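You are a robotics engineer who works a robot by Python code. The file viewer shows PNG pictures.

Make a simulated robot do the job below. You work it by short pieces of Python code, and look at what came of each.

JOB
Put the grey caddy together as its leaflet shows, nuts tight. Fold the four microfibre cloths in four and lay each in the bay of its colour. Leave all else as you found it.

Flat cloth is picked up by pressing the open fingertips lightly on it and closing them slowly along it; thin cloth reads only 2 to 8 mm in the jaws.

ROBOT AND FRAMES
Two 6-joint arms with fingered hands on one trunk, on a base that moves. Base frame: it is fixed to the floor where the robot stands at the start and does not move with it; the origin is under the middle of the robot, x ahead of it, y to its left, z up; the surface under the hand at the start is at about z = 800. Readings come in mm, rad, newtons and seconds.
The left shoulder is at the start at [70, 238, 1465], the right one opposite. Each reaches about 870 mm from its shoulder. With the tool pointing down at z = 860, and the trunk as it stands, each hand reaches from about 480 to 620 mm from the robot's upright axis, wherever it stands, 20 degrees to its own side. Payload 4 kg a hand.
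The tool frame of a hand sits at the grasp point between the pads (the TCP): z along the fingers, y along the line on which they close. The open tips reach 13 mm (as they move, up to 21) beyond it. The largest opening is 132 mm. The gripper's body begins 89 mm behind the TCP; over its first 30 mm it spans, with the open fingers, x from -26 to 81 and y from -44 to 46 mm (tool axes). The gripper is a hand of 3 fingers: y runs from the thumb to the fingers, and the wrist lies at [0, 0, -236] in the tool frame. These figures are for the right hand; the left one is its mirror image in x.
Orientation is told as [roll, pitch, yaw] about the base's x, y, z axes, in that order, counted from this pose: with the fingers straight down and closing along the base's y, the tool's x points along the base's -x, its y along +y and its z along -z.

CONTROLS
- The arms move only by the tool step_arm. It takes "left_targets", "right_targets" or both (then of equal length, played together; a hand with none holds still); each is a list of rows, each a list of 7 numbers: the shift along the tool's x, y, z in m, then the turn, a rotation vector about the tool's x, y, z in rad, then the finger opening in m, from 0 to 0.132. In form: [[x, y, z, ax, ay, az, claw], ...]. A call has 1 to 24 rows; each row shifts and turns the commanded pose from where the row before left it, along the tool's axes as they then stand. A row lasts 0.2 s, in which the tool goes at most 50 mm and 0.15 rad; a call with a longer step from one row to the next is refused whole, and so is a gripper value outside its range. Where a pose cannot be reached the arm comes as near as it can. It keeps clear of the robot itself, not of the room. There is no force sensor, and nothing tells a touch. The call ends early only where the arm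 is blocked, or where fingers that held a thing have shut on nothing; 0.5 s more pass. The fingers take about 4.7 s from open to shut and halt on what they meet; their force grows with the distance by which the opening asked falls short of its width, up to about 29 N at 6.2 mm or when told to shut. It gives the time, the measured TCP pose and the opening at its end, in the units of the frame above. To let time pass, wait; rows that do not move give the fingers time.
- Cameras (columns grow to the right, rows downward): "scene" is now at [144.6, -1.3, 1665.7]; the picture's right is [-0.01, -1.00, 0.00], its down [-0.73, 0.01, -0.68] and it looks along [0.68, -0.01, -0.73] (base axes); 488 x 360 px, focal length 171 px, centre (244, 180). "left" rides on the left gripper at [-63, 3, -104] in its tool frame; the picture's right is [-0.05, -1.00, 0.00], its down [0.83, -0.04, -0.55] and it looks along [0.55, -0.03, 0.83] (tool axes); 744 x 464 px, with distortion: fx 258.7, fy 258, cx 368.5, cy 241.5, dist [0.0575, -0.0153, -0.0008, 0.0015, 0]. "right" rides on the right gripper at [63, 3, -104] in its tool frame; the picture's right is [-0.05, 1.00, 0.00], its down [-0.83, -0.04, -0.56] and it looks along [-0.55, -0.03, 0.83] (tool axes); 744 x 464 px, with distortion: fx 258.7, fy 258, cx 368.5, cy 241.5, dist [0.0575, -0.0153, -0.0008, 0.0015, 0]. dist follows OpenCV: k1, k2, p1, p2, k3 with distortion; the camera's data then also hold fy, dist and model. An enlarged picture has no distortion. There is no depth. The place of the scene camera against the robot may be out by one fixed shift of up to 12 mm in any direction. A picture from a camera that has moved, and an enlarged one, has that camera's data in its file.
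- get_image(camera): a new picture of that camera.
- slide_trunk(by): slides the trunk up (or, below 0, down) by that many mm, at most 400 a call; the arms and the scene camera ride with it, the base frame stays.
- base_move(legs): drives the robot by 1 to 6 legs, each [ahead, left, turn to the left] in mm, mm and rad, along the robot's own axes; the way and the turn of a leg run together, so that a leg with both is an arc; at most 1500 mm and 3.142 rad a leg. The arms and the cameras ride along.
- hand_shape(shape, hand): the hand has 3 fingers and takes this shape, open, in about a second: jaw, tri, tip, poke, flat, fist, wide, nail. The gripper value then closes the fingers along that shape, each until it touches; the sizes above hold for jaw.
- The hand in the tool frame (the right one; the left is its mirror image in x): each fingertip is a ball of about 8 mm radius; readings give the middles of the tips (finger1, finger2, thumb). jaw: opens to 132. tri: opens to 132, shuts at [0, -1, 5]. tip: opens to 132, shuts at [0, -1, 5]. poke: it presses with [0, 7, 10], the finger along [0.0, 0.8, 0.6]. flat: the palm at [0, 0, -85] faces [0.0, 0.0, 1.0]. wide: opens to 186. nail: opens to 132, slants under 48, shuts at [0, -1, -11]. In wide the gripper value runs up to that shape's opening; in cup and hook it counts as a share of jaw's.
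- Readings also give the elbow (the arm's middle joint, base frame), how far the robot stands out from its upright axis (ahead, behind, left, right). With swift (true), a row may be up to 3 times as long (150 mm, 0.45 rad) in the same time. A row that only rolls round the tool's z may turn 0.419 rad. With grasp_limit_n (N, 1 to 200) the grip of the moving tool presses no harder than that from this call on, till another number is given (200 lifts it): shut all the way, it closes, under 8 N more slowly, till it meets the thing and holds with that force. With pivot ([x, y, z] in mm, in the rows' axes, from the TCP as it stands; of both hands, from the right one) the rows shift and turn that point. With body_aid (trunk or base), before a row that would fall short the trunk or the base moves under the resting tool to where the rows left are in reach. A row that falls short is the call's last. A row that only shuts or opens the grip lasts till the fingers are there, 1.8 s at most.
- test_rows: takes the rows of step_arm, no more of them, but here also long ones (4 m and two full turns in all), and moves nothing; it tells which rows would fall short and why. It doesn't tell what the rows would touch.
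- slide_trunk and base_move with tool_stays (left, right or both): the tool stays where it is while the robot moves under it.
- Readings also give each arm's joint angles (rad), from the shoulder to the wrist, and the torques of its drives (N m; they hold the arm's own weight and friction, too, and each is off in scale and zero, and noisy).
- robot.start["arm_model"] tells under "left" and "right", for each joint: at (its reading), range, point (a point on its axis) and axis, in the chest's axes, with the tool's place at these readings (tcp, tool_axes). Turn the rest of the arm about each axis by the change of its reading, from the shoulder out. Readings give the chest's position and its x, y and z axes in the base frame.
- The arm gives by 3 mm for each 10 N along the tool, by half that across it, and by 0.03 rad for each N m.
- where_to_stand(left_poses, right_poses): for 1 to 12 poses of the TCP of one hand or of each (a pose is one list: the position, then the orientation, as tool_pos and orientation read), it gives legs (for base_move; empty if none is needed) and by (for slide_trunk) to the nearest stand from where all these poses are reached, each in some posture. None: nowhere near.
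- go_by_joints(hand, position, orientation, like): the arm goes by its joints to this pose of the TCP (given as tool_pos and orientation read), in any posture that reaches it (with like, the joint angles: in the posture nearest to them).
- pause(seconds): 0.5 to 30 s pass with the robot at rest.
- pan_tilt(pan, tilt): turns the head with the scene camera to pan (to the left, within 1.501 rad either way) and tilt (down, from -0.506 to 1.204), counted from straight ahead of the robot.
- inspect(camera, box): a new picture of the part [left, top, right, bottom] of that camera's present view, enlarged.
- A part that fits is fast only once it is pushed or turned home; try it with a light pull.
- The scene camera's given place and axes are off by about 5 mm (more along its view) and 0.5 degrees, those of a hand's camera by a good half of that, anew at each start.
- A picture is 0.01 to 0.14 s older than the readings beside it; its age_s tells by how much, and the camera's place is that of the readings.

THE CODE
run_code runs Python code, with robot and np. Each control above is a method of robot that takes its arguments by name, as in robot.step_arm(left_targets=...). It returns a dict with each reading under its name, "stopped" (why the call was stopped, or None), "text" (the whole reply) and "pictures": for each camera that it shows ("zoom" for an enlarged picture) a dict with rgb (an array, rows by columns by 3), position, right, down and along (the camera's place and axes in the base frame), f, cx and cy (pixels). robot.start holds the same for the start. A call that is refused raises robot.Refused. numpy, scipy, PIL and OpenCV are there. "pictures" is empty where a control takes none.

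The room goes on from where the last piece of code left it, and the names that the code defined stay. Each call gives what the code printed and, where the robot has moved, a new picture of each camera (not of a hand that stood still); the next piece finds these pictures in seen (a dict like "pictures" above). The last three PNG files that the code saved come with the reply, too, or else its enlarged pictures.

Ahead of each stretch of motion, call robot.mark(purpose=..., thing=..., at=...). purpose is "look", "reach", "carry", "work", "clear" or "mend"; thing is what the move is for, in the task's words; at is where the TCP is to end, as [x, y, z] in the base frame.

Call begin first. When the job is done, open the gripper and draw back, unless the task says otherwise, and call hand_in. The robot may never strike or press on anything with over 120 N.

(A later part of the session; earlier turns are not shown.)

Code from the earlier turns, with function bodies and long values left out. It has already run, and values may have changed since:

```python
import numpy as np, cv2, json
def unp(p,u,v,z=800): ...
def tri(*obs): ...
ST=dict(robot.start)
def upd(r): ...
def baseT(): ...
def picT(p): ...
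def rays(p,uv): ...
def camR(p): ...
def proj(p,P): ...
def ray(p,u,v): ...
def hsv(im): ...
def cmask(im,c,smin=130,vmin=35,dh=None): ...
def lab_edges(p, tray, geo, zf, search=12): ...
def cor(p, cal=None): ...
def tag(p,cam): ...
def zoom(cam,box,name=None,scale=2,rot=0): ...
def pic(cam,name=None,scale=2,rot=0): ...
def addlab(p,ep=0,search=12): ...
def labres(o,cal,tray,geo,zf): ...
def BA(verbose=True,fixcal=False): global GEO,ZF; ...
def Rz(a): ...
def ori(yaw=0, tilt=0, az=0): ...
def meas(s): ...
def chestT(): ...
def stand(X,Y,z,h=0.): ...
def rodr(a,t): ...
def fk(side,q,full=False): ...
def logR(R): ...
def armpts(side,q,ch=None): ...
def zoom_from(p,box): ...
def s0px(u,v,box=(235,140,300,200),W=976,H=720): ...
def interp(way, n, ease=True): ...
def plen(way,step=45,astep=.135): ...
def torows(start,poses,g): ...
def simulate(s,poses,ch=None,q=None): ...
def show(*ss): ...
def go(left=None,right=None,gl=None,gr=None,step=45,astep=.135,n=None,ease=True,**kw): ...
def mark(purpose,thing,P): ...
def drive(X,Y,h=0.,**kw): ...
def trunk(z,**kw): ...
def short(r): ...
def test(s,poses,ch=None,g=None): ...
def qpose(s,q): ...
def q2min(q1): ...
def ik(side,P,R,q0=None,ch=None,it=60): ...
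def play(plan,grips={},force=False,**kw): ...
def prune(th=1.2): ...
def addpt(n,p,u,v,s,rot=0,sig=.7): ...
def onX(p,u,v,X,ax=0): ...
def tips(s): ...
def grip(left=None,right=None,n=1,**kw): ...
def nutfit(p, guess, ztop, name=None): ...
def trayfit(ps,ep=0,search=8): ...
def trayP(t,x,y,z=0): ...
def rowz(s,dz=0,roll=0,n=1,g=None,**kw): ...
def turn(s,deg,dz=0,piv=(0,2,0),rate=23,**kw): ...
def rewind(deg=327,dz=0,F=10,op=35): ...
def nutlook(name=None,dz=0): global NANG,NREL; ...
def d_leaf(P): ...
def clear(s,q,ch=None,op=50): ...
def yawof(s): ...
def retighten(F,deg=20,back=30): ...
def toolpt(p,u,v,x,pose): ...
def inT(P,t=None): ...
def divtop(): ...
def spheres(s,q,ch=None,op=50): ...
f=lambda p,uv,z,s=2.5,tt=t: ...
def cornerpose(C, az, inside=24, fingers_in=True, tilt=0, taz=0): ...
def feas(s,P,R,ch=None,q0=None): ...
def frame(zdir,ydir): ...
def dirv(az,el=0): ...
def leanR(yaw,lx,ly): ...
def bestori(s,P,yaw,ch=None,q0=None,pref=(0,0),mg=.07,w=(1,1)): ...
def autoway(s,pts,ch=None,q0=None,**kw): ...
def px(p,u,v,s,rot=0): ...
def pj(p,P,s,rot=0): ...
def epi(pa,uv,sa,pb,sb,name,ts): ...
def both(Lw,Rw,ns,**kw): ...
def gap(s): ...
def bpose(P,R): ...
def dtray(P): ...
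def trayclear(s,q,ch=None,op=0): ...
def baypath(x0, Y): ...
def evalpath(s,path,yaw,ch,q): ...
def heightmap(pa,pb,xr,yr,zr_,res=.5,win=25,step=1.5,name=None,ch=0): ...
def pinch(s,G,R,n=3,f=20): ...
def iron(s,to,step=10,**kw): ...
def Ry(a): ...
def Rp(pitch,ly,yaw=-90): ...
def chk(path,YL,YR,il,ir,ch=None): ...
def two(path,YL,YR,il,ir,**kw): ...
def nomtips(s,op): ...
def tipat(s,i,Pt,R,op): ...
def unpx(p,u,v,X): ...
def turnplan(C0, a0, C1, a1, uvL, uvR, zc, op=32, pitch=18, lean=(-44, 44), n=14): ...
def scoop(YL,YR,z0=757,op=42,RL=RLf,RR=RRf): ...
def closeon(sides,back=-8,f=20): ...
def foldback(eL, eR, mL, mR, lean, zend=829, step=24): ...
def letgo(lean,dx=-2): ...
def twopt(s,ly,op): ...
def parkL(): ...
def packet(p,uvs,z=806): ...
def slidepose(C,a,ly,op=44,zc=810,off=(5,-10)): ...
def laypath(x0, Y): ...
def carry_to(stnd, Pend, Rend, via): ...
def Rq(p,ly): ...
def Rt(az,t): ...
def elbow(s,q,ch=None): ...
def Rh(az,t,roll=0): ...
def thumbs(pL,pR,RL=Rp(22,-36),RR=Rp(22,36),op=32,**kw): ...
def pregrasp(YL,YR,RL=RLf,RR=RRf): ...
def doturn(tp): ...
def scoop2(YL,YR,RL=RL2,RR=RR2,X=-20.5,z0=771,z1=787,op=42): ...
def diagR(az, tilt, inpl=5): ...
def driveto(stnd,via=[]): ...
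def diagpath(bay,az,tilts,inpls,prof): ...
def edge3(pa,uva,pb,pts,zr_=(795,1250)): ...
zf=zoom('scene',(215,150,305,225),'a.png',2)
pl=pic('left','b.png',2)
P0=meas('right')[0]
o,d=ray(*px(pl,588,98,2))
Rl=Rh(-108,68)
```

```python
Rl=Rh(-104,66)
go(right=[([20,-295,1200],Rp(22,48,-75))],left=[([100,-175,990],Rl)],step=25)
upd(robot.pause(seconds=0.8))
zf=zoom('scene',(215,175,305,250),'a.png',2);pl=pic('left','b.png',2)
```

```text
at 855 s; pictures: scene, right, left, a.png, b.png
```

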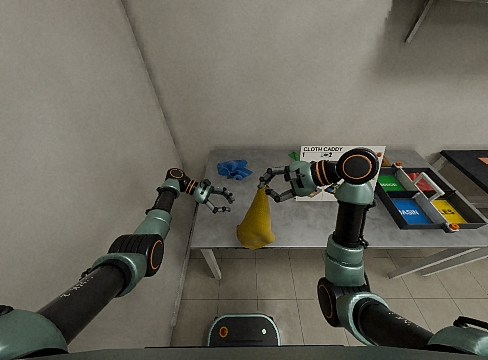

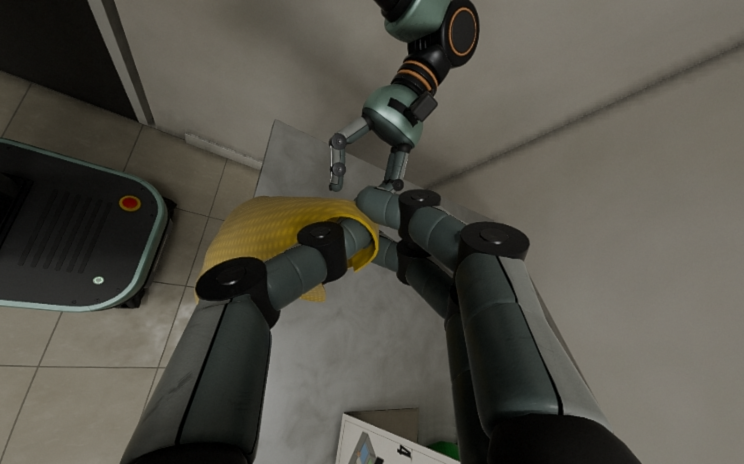

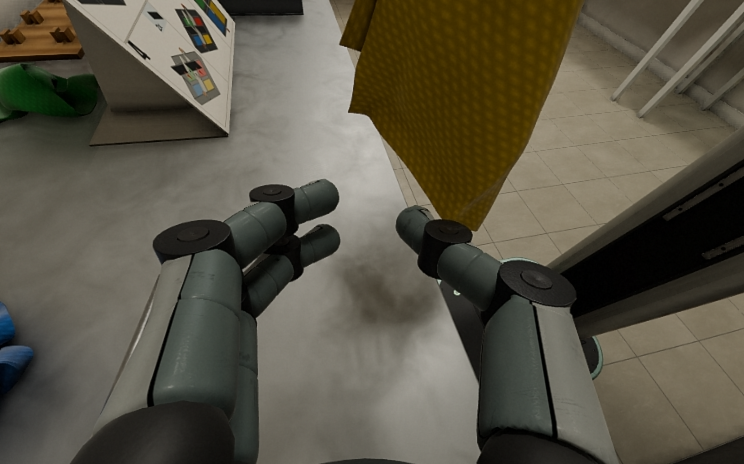

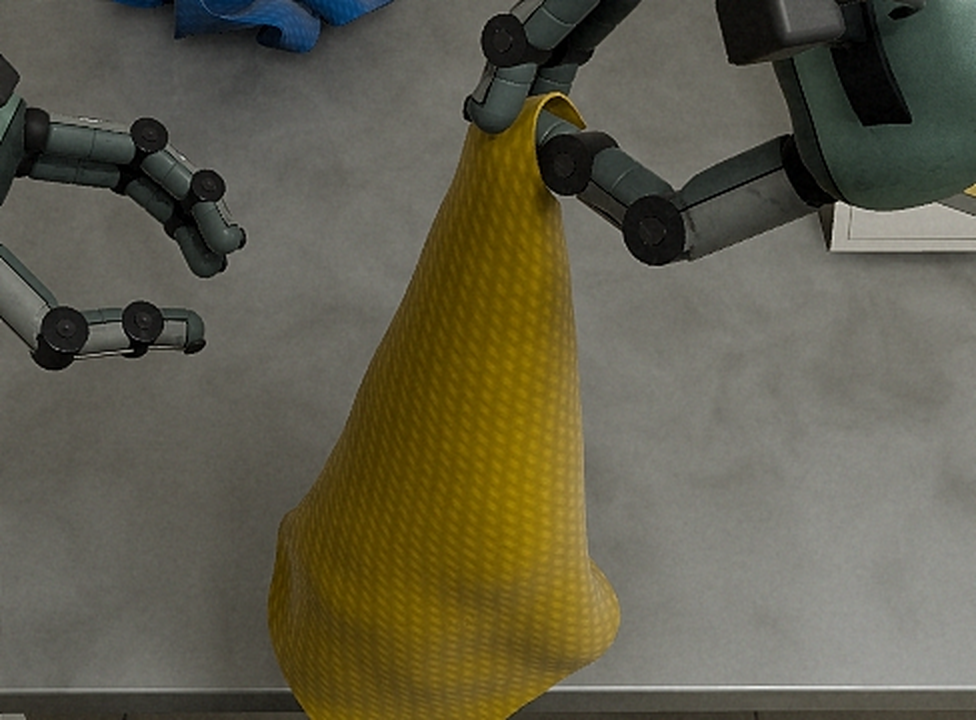

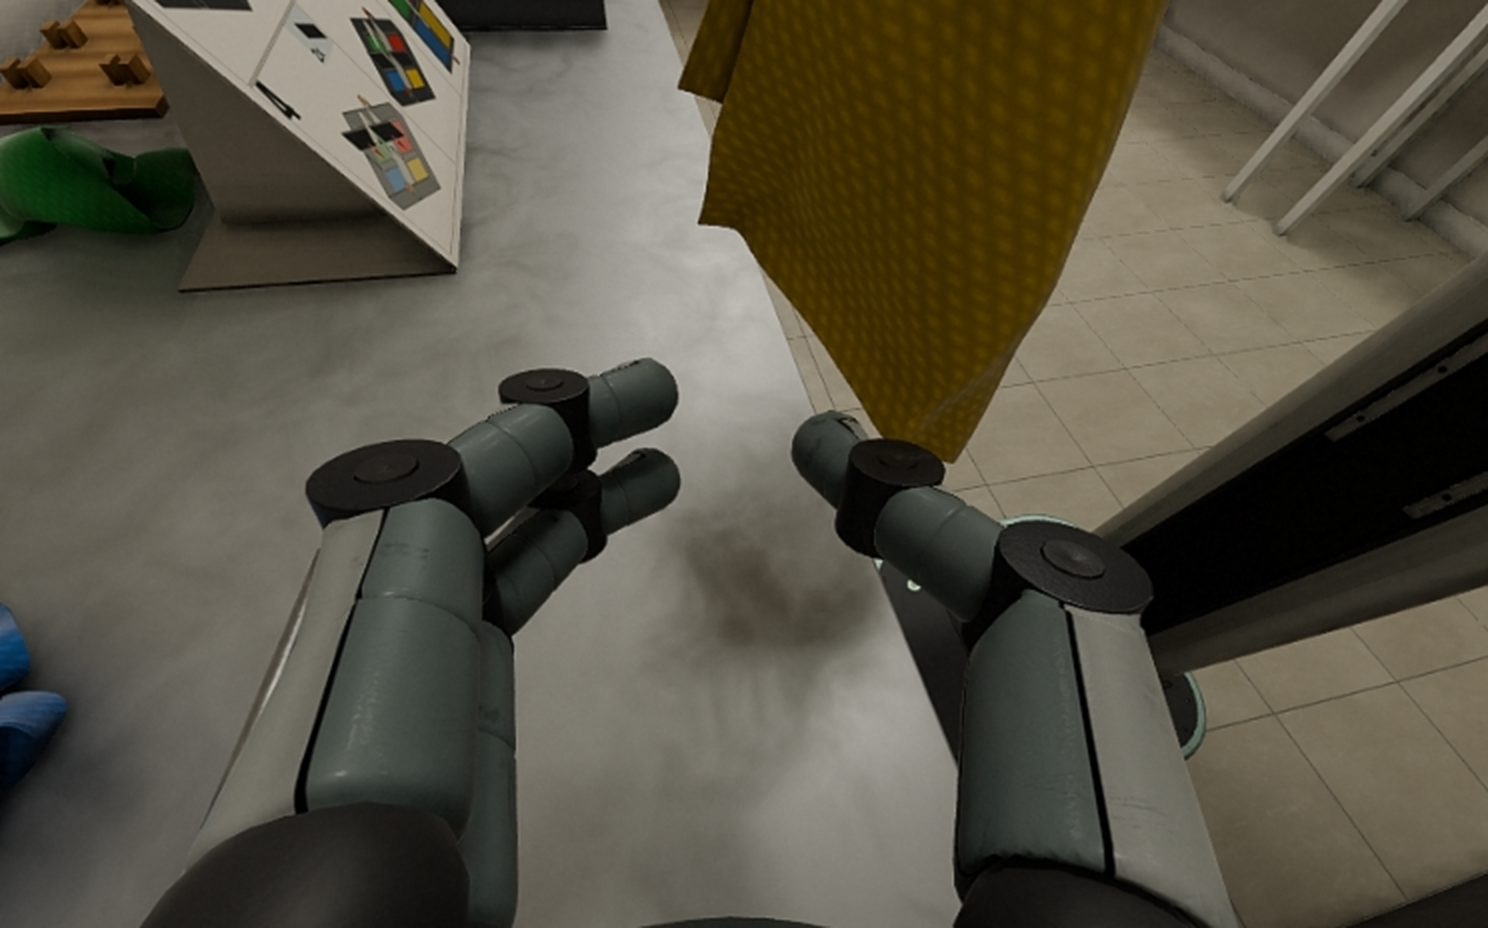

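```python
P0=meas('right')[0]
zr=zoom('right',(270,180,430,320),'a.png',2);zl=zoom('left',(300,0,480,160),'b.png',2)
for uv in[(700,222),(680,88)]:
  o,d=ray(*px(pl,*uv,2))
  for t in range(220,400,20):
    P=o+d*t;r=np.linalg.norm(P-P0)
    if 232<r<285: print(uv,np.round(P),round(r),pj(zr,P,2),pj(zf,P,2))
```

```text
(700, 222) [  86. -293.  971.] 238 [[558. 620.]] [[463. 330.]]
(700, 222) [  83. -310.  961.] 248 [[510. 700.]] [[500. 349.]]
(700, 222) [  80. -327.  950.] 259 [[462. 780.]] [[536. 368.]]
(700, 222) [  77. -344.  940.] 271 [[416. 857.]] [[572. 386.]]
(700, 222) [  74. -360.  929.] 283 [[370. 934.]] [[608. 404.]]
(680, 88) [  81. -367.  984.] 235 [[ 479. 1007.]] [[636. 325.]]
(680, 88) [  78. -385.  977.] 248 [[ 431. 1105.]] [[677. 340.]]
(680, 88) [  75. -403.  969.] 261 [[ 384. 1203.]] [[718. 354.]]
(680, 88) [  72. -422.  962.] 274 [[ 336. 1300.]] [[759. 369.]]
at 857 s; pictures: a.png, b.png
```

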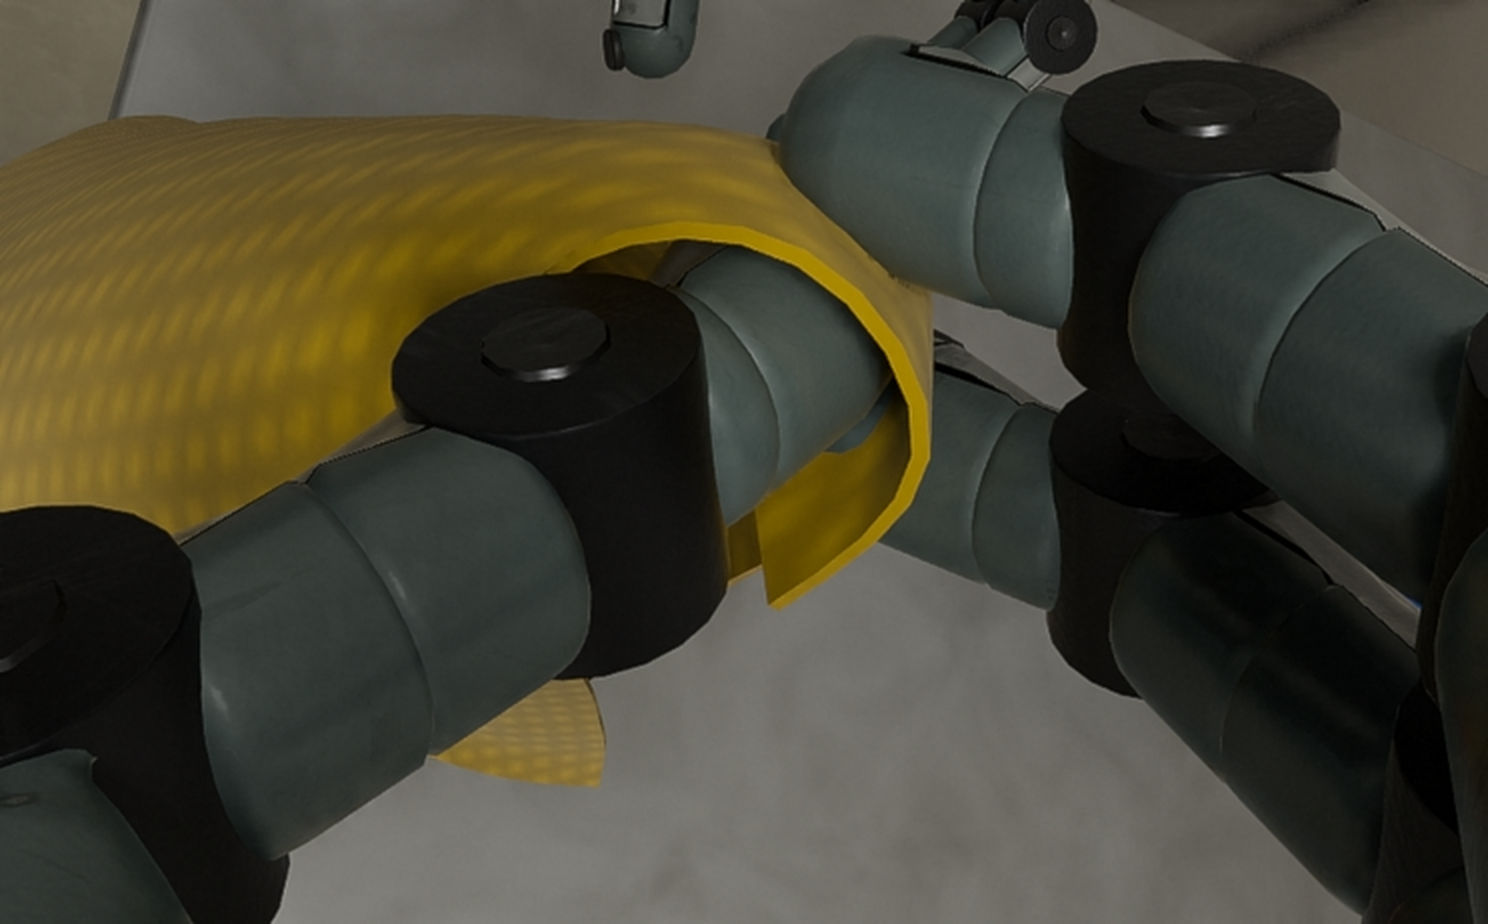

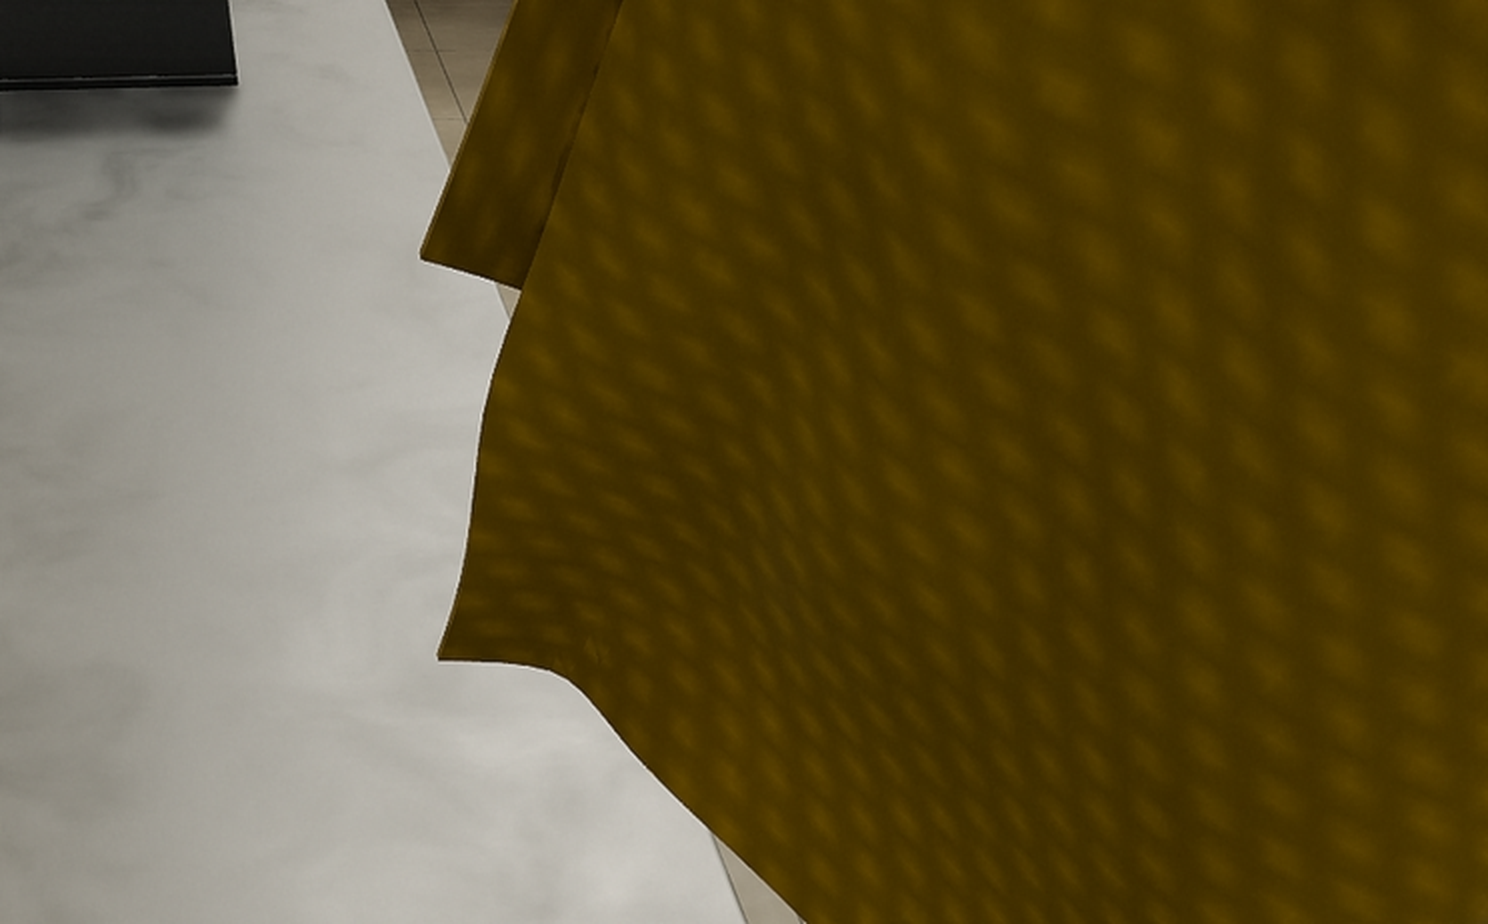

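```python
print('other corner',tri(px(zr,600,785,2),px(zl,422,258,2)))
zl0=zl;pl0=pl
w=[([92,-232,1012],Rh(-108,72))];print(simulate('left',w)[:2])
go(left=w,gl=36,n=4)
pl=pic('left','b.png',2);zf=zoom('scene',(215,175,305,250),'a.png',2)
```

```text
other corner (array([  90.4, -324.6,  999.2]), [0.3, 0.3])
(0.007751447988574253, 0.23139105837218832)
at 859 s; pictures: scene, left, b.png, a.png
```

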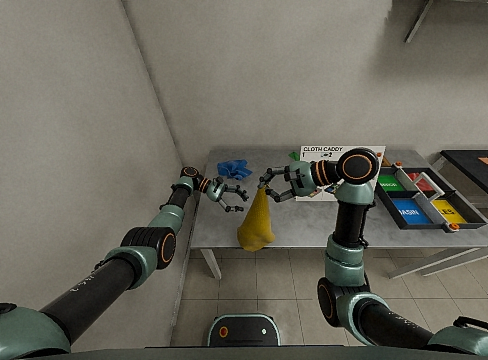

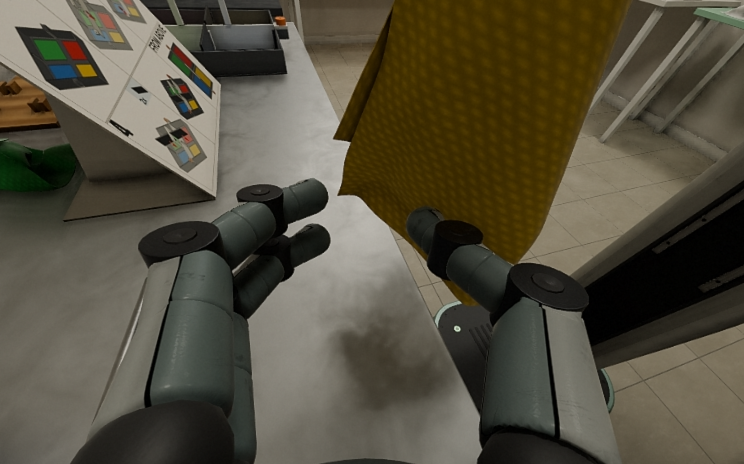

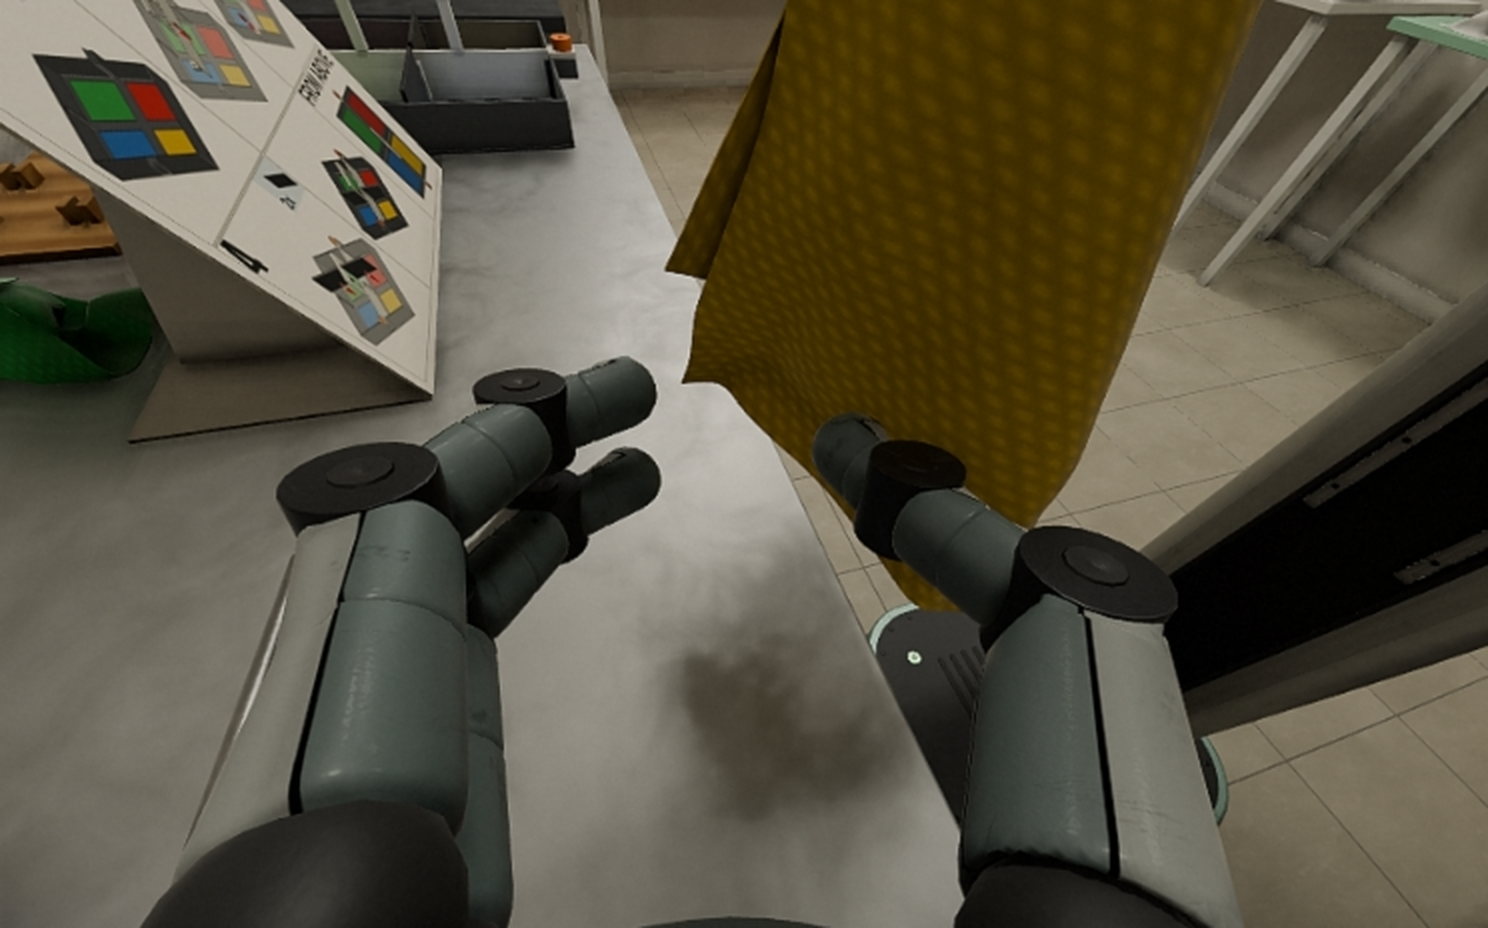

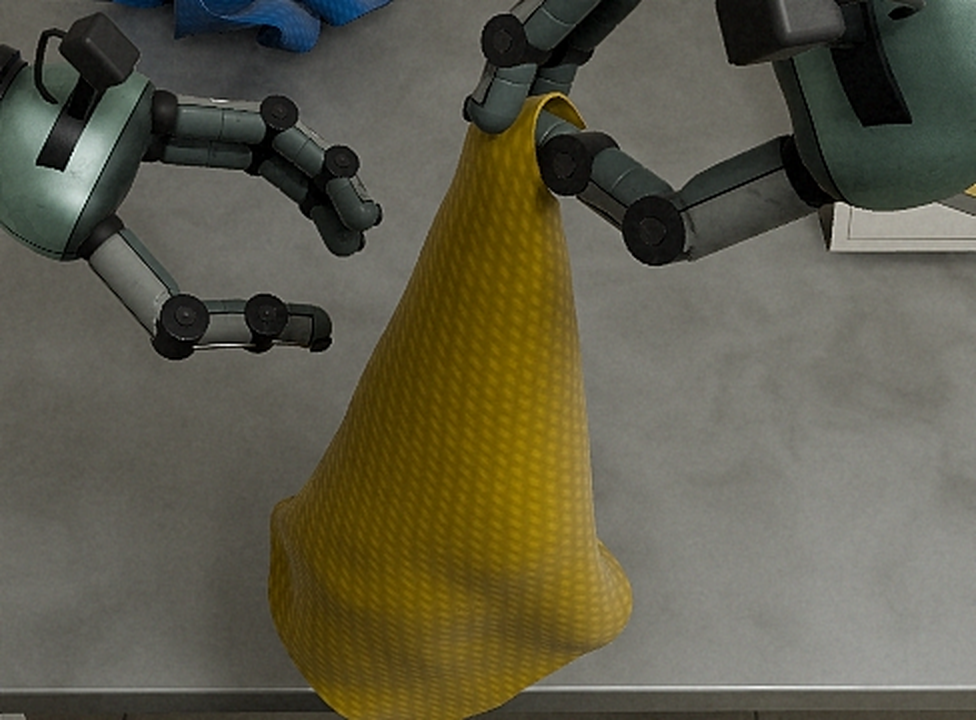

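```python
print(tri(px(pl0,700,222,2),px(pl,682,381,2)),tri(px(pl0,680,88,2),px(pl,665,269,2)))
zl=zoom('left',(280,90,460,250),'b.png',2);zf=zoom('scene',(215,175,305,250),'a.png',2);zr=zoom('right',(270,180,430,320),'c.png',2)
```

```text
(array([  82. , -328.5,  949. ]), [2.2, 2.2]) (array([  85.8, -338.8,  994.7]), [0.7, 0.7])
at 859 s; pictures: b.png, a.png, c.png
```

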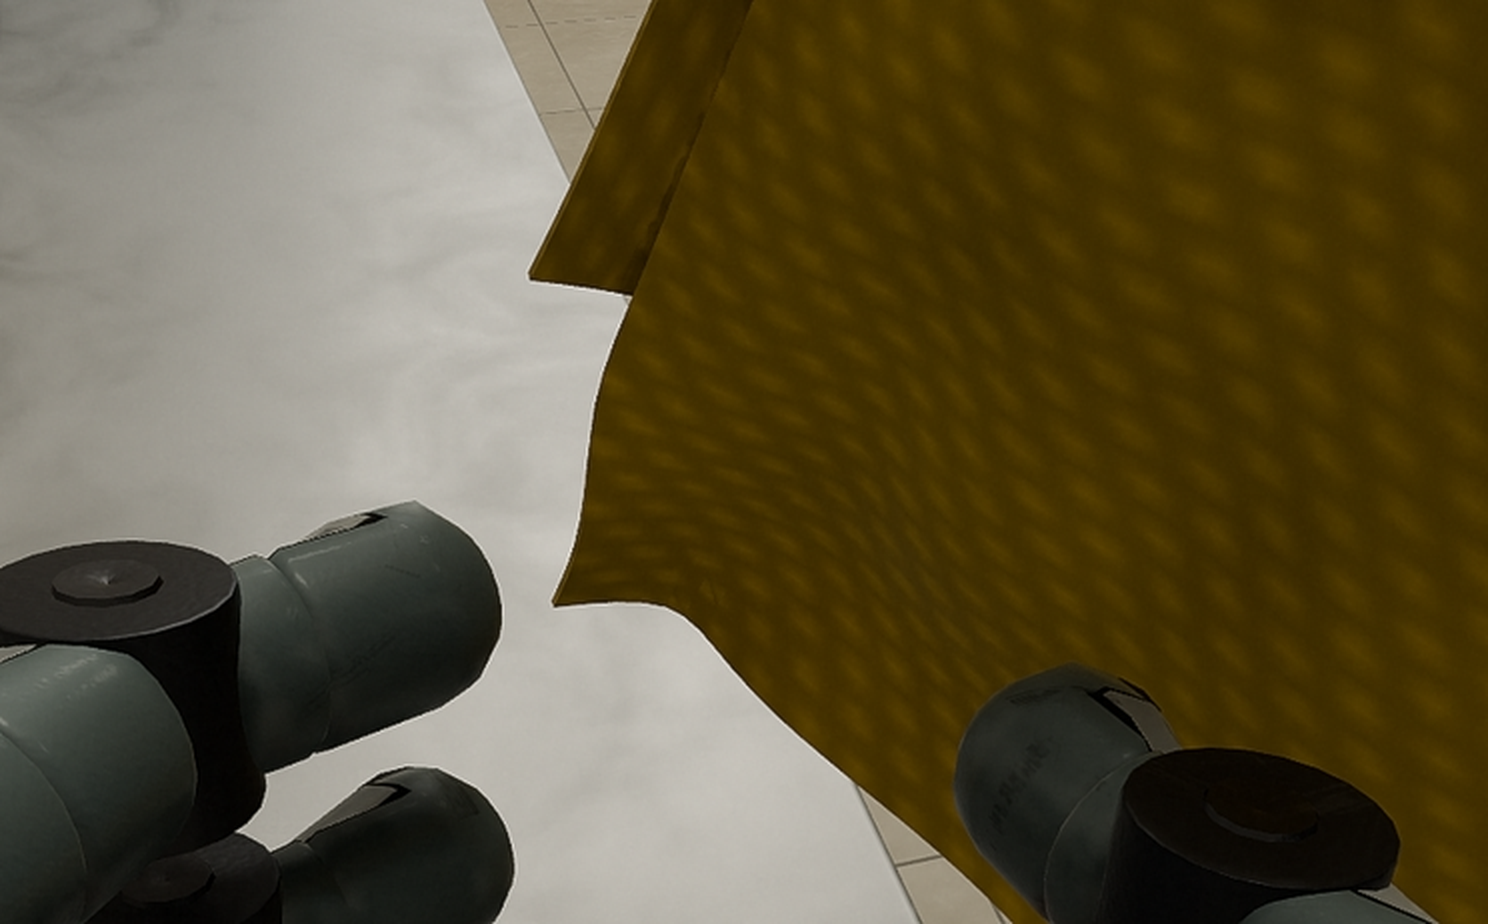

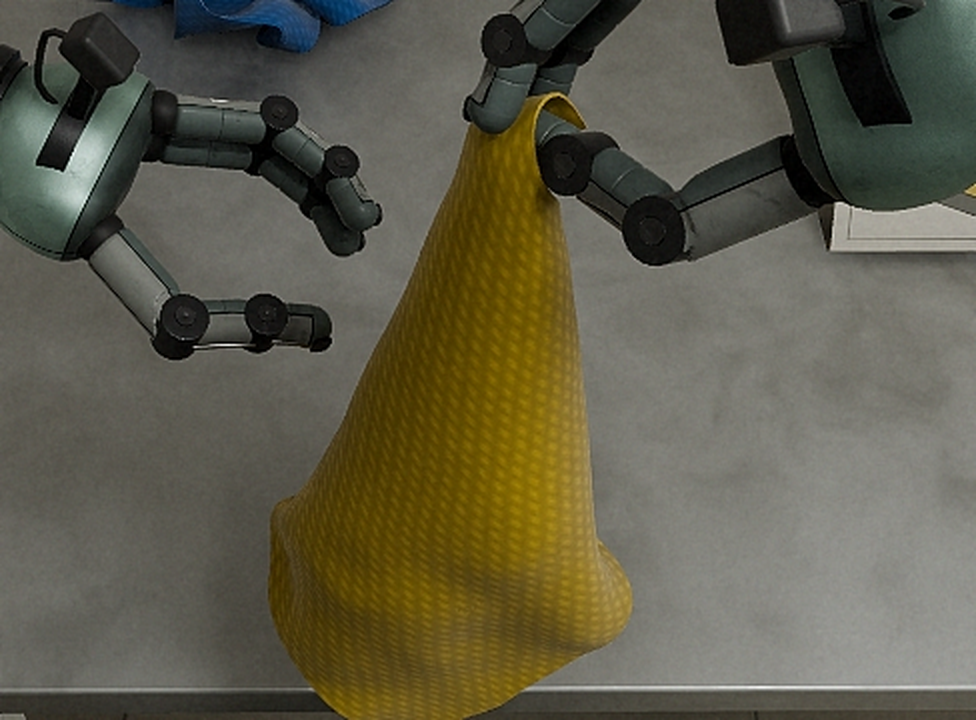

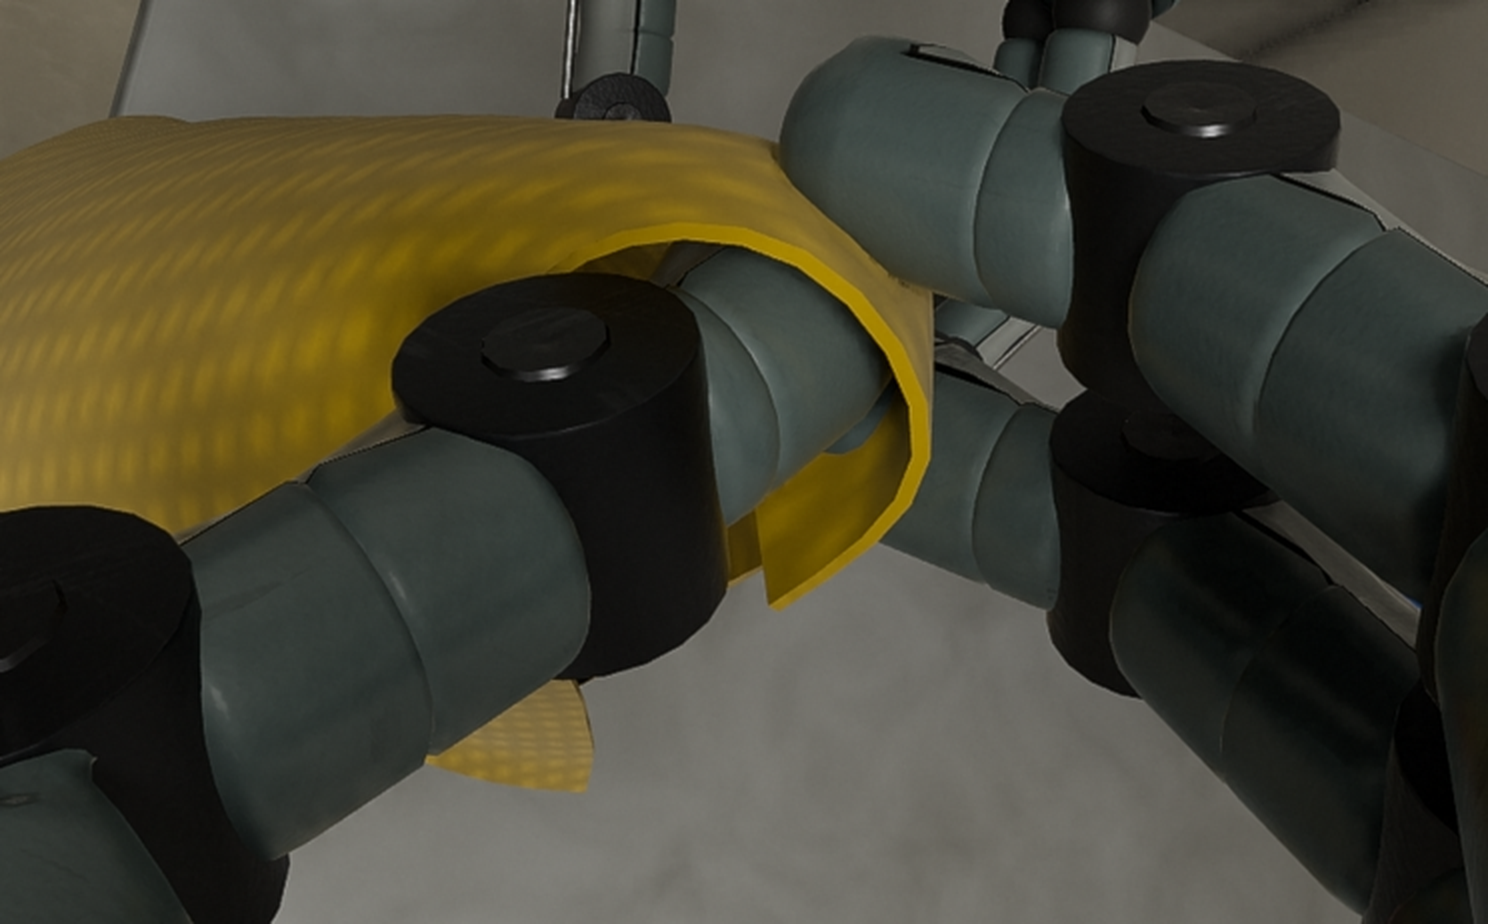

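```python
print('near',tri(px(zl0,438,660,2),px(zl,553,606,2)))
print('far',tri(px(zl0,422,258,2),px(zl,530,278,2)),tri(px(zr,587,792,2),px(zl,530,278,2)))
B0=[(438,660),(500,662),(555,673),(580,690),(620,742),(700,825),(800,922)]
for uv in[(620,602),(670,607),(700,628),(735,672),(780,718),(850,778),(950,868)]: print('bottom',uv,edge3(zl,uv,zl0,B0))
print(unp(*px(zl,712,590,2),960),tri(px(zl0,597,650,2),px(zl,712,590,2)))
```

```text
near (array([  90.4, -321. ,  950.4]), [1.1, 1.1])
far (array([  90.1, -323. , 1000.2]), [0.8, 0.8]) (array([  88.4, -326.4,  998.1]), [0.3, 0.3])
bottom (620, 602) (array([  78.6, -324.5,  945.9]), 0.4)
bottom (670, 607) (array([  69.6, -328.6,  939.4]), 0.4)
bottom (700, 628) (array([  63.4, -332.2,  930.3]), 0.1)
bottom (735, 672) (array([  62.1, -317.7,  933.8]), 0.4)
bottom (780, 718) (array([  59.1, -305.2,  935.4]), 0.7)
bottom (850, 778) (array([  50.7, -295.7,  929.8]), 0.3)
bottom (950, 868) (array([  49.5, -265.4,  944.7]), 18.0)
[  69.7 -308.5  960. ] (array([  68.4, -314.8,  953.9]), [0.9, 0.9])
at 859 s; pictures: none, as the robot has not moved
```

```python
PR,RR=meas('right')
for a in (30,40,50):
  print(a,[(X,z,round(feas('right',[X,-300,z],Rz(np.radians(a))@RR,None,ST['right_joint angles'])[0],2)) for X in(0,20,40) for z in(1200,1180)])
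for X,Y in((60,-260),(80,-270),(95,-270)):
  print(X,[(az,t,round(feas('left',[X,Y,z],Rh(az,t),None,ST['left_joint angles'])[0],2)) for z in(960,) for az in(-100,-110,-118) for t in(55,66)])
```

```text
30 [(0, 1200, -0.58), (0, 1180, -0.51), (20, 1200, -0.55), (20, 1180, -0.47), (40, 1200, -0.51), (40, 1180, -0.43)]
40 [(0, 1200, -0.98), (0, 1180, -0.92), (20, 1200, -0.94), (20, 1180, -0.88), (40, 1200, -0.89), (40, 1180, -0.82)]
50 [(0, 1200, -1.4), (0, 1180, -1.35), (20, 1200, -1.35), (20, 1180, -1.29), (40, 1200, -1.29), (40, 1180, -1.22)]
60 [(-100, 55, 0.04), (-100, 66, 0.1), (-110, 55, 0.07), (-110, 66, 0.14), (-118, 55, 0.1), (-118, 66, -0.01)]
80 [(-100, 55, 0.05), (-100, 66, 0.11), (-110, 55, 0.09), (-110, 66, 0.17), (-118, 55, 0.13), (-118, 66, -0.19)]
95 [(-100, 55, 0.07), (-100, 66, 0.14), (-110, 55, 0.12), (-110, 66, -0.07), (-118, 55, -0.05), (-118, 66, -0.3)]
at 859 s; pictures: none, as the robot has not moved
```

```python
def Rair(az,t,roll,s='left'):
    z=dirv(az,t-90);h=dirv(az+90) if s=='left' else dirv(az-90);v=dirv(az,t);y=np.cos(np.radians(roll))*h+np.sin(np.radians(roll))*v
    return frame(z,y)
R=Rair(-119,53,35);print(np.round(R.T,2))
M=np.array([77,-320,963.]);G=M-4.5*R[:,2]
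w=[(G+[30,35,20],R),(G+[31,0,0],R),(G+[8,0,0],R)]
print(simulate('left',interp([meas('left')]+w,10))[:2])
mark('reach','second corner of the yellow cloth',G)
go(left=w,gl=20,step=20)
print(tips('left'))
zl=zoom('left',(260,110,480,300),'b.png',2);zf=zoom('scene',(225,175,305,235),'a.png',2)
```

```text
[[ 0.7  0.1 -0.7]
 [ 0.6 -0.7  0.5]
 [-0.4 -0.7 -0.6]]
(20.386964106582216, 0.0)
Traceback (most recent call last):
  File "code363", line 10, in <module>
    go(left=w,gl=20,step=20)
    ~~^^^^^^^^^^^^^^^^^^^^^^
  File "code17", line 48, in go
    return play({s:interp(w,N,ease) for s,w in ways.items()},dict(left=gl,right=gr),**kw)
  File "code20", line 27, in play
    if t: raise Exception(f'{s} path out of reach ({w:.0f}): {t}')
          ^^^^^^^^^^^^^^^^^^^^^^^^^^^^^^^^^^^^^^^^^^^^^^^^^^^^^^^^
Exception: left path out of reach (20): row 7, 8, 9 (row 7: the arm is stretched; short by 10.0 mm and 0.105 rad; another posture of the arm reaches the last pose; with body_aid the robot looks for a place from which the rows are in reach)
at 859 s; pictures: scene
```

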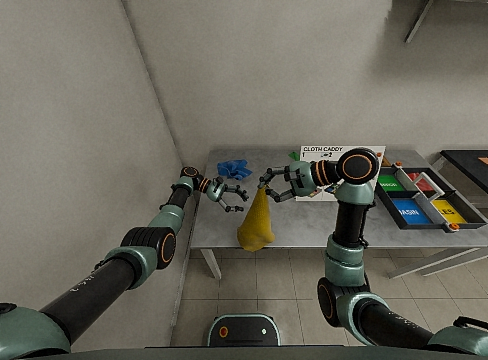

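```python
for az in(-100,-106,-112):
  for t in(48,54,60):
    R=Rair(az,t,42);G=M-4.5*R[:,2]
    print(az,t,[round(feas('left',G+d,R,None,ST['left_joint angles'])[0],2) for d in([28,30,15],[28,0,0],[0,0,0])],np.round(R[:,1],2).tolist())
```

```text
-100 48 [0.01, -0.1, -0.55] [0.65, -0.57, 0.5]
-100 54 [0.05, 0.01, -0.22] [0.66, -0.52, 0.54]
-100 60 [0.08, 0.05, -0.01] [0.67, -0.46, 0.58]
-106 48 [0.04, 0.0, -0.31] [0.59, -0.64, 0.5]
-106 54 [0.08, 0.05, -0.02] [0.61, -0.58, 0.54]
-106 60 [0.12, 0.1, 0.03] [0.62, -0.53, 0.58]
-112 48 [0.06, 0.04, -0.07] [0.52, -0.69, 0.5]
-112 54 [0.11, -0.02, 0.02] [0.54, -0.64, 0.54]
-112 60 [-0.01, -0.14, 0.07] [0.56, -0.59, 0.58]
at 859 s; pictures: none, as the robot has not moved
```

```python
R=Rair(-107,59,47);print(np.round(R.T,2))
G=M-4.5*R[:,2]
w=[(G+[26,35,20],R),(G+[28,0,0],R),(G+[8,0,0],R)]
print(simulate('left',interp([meas('left')]+w,10))[:2])
go(left=w,gl=20,step=20)
print(tips('left'))
zl=zoom('left',(260,110,480,300),'b.png',2);zf=zoom('scene',(225,175,305,235),'a.png',2)
```

```text
[[ 0.8  0.1 -0.6]
 [ 0.5 -0.6  0.6]
 [-0.2 -0.8 -0.5]]
(0.052197158710355934, 0.044953460073128365)
[[  85.7 -331.6  980.8]
 [ 104.5 -327.6  966.5]
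 [  75.4 -308.3  951.7]]
at 863 s; pictures: scene, left, b.png, a.png
```

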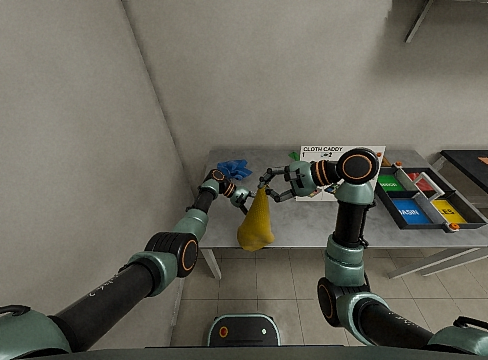

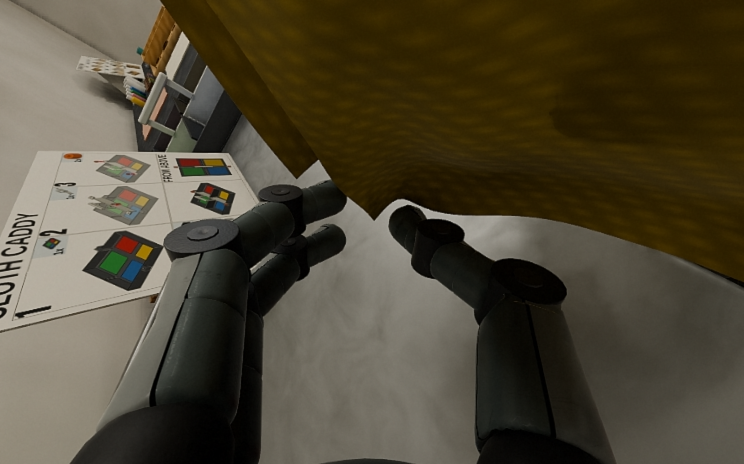

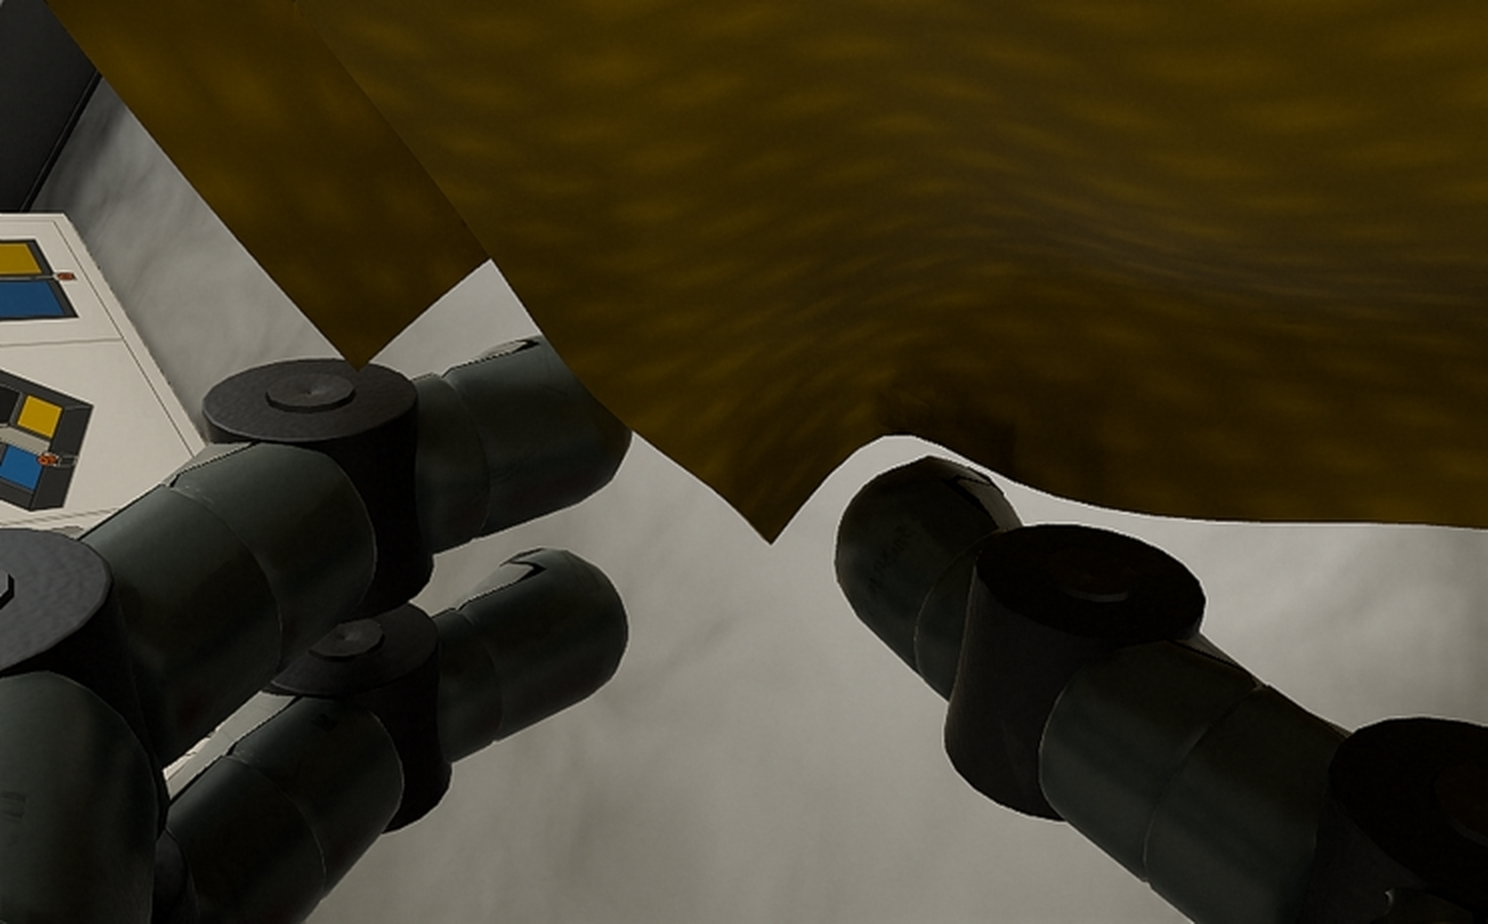

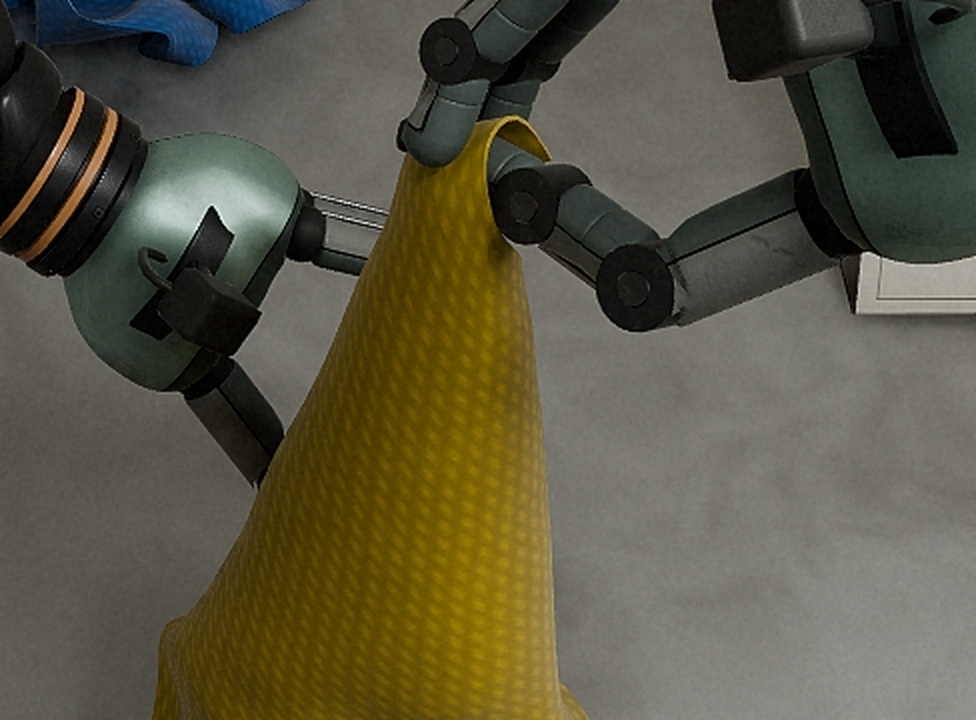

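```python
Cc=tri(px(pl,682,381,2),px(zl,770,543,2));print(Cc)
print(tri(px(pl,665,269,2),px(zl,362,372,2)))
B1=[(682,381),(712,381),(730,388),(745,412),(790,452),(830,490)]
for uv in[(830,478),(870,443),(900,435),(950,452),(1050,495),(1200,520)]: print('bottom',edge3(zl,uv,pl,B1))
for uv in[(700,478),(632,430),(560,358),(490,260)]: print('side',edge3(zl,uv,pl,[(682,381),(692,352),(695,315),(706,280),(740,190)]))
print(tips('left'))
```

```text
(array([  85.7, -321. ,  955.4]), [0.2, 0.2])
(array([  88.9, -325.8, 1001.8]), [0.3, 0.3])
bottom (array([  76.7, -320.1,  954.8]), 0.1)
bottom (array([  71.7, -320.4,  952.7]), 0.2)
bottom (array([  69.2, -318. ,  952.7]), 0.1)
bottom (array([  67.6, -309.8,  955.9]), 0.3)
bottom (array([  65.2, -300.3,  952.9]), 0.3)
bottom (array([  59.5, -288.4,  951.5]), 0.4)
side (array([  82.2, -316.7,  973.8]), 0.2)
side (array([  81.3, -316.8,  983.7]), 0.2)
side (array([  79.2, -317.5,  993.3]), 0.1)
side (array([  75.7, -318.1, 1002.6]), 0.5)
[[  85.7 -331.6  980.8]
 [ 104.5 -327.6  966.5]
 [  75.4 -308.3  951.7]]
at 863 s; pictures: none, as the robot has not moved
```

```python
P0,R0=meas('left')
go(left=[(P0+[-3,1,7],R0),(P0+[-11,2,8],R0)],n=5,gl=[20,17,14,11,8],ease=False)
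grip(left=0,grasp_limit_n=20);print(gap('left'),tips('left'))
zl=zoom('left',(260,110,480,300),'b.png',2)
```

```text
[14.2 13.2  6. ] [[  68.2 -320.9  983. ]
 [  86.4 -315.4  967.6]
 [  74.3 -313.5  972.5]]
at 865 s; pictures: scene, left, b.png
```

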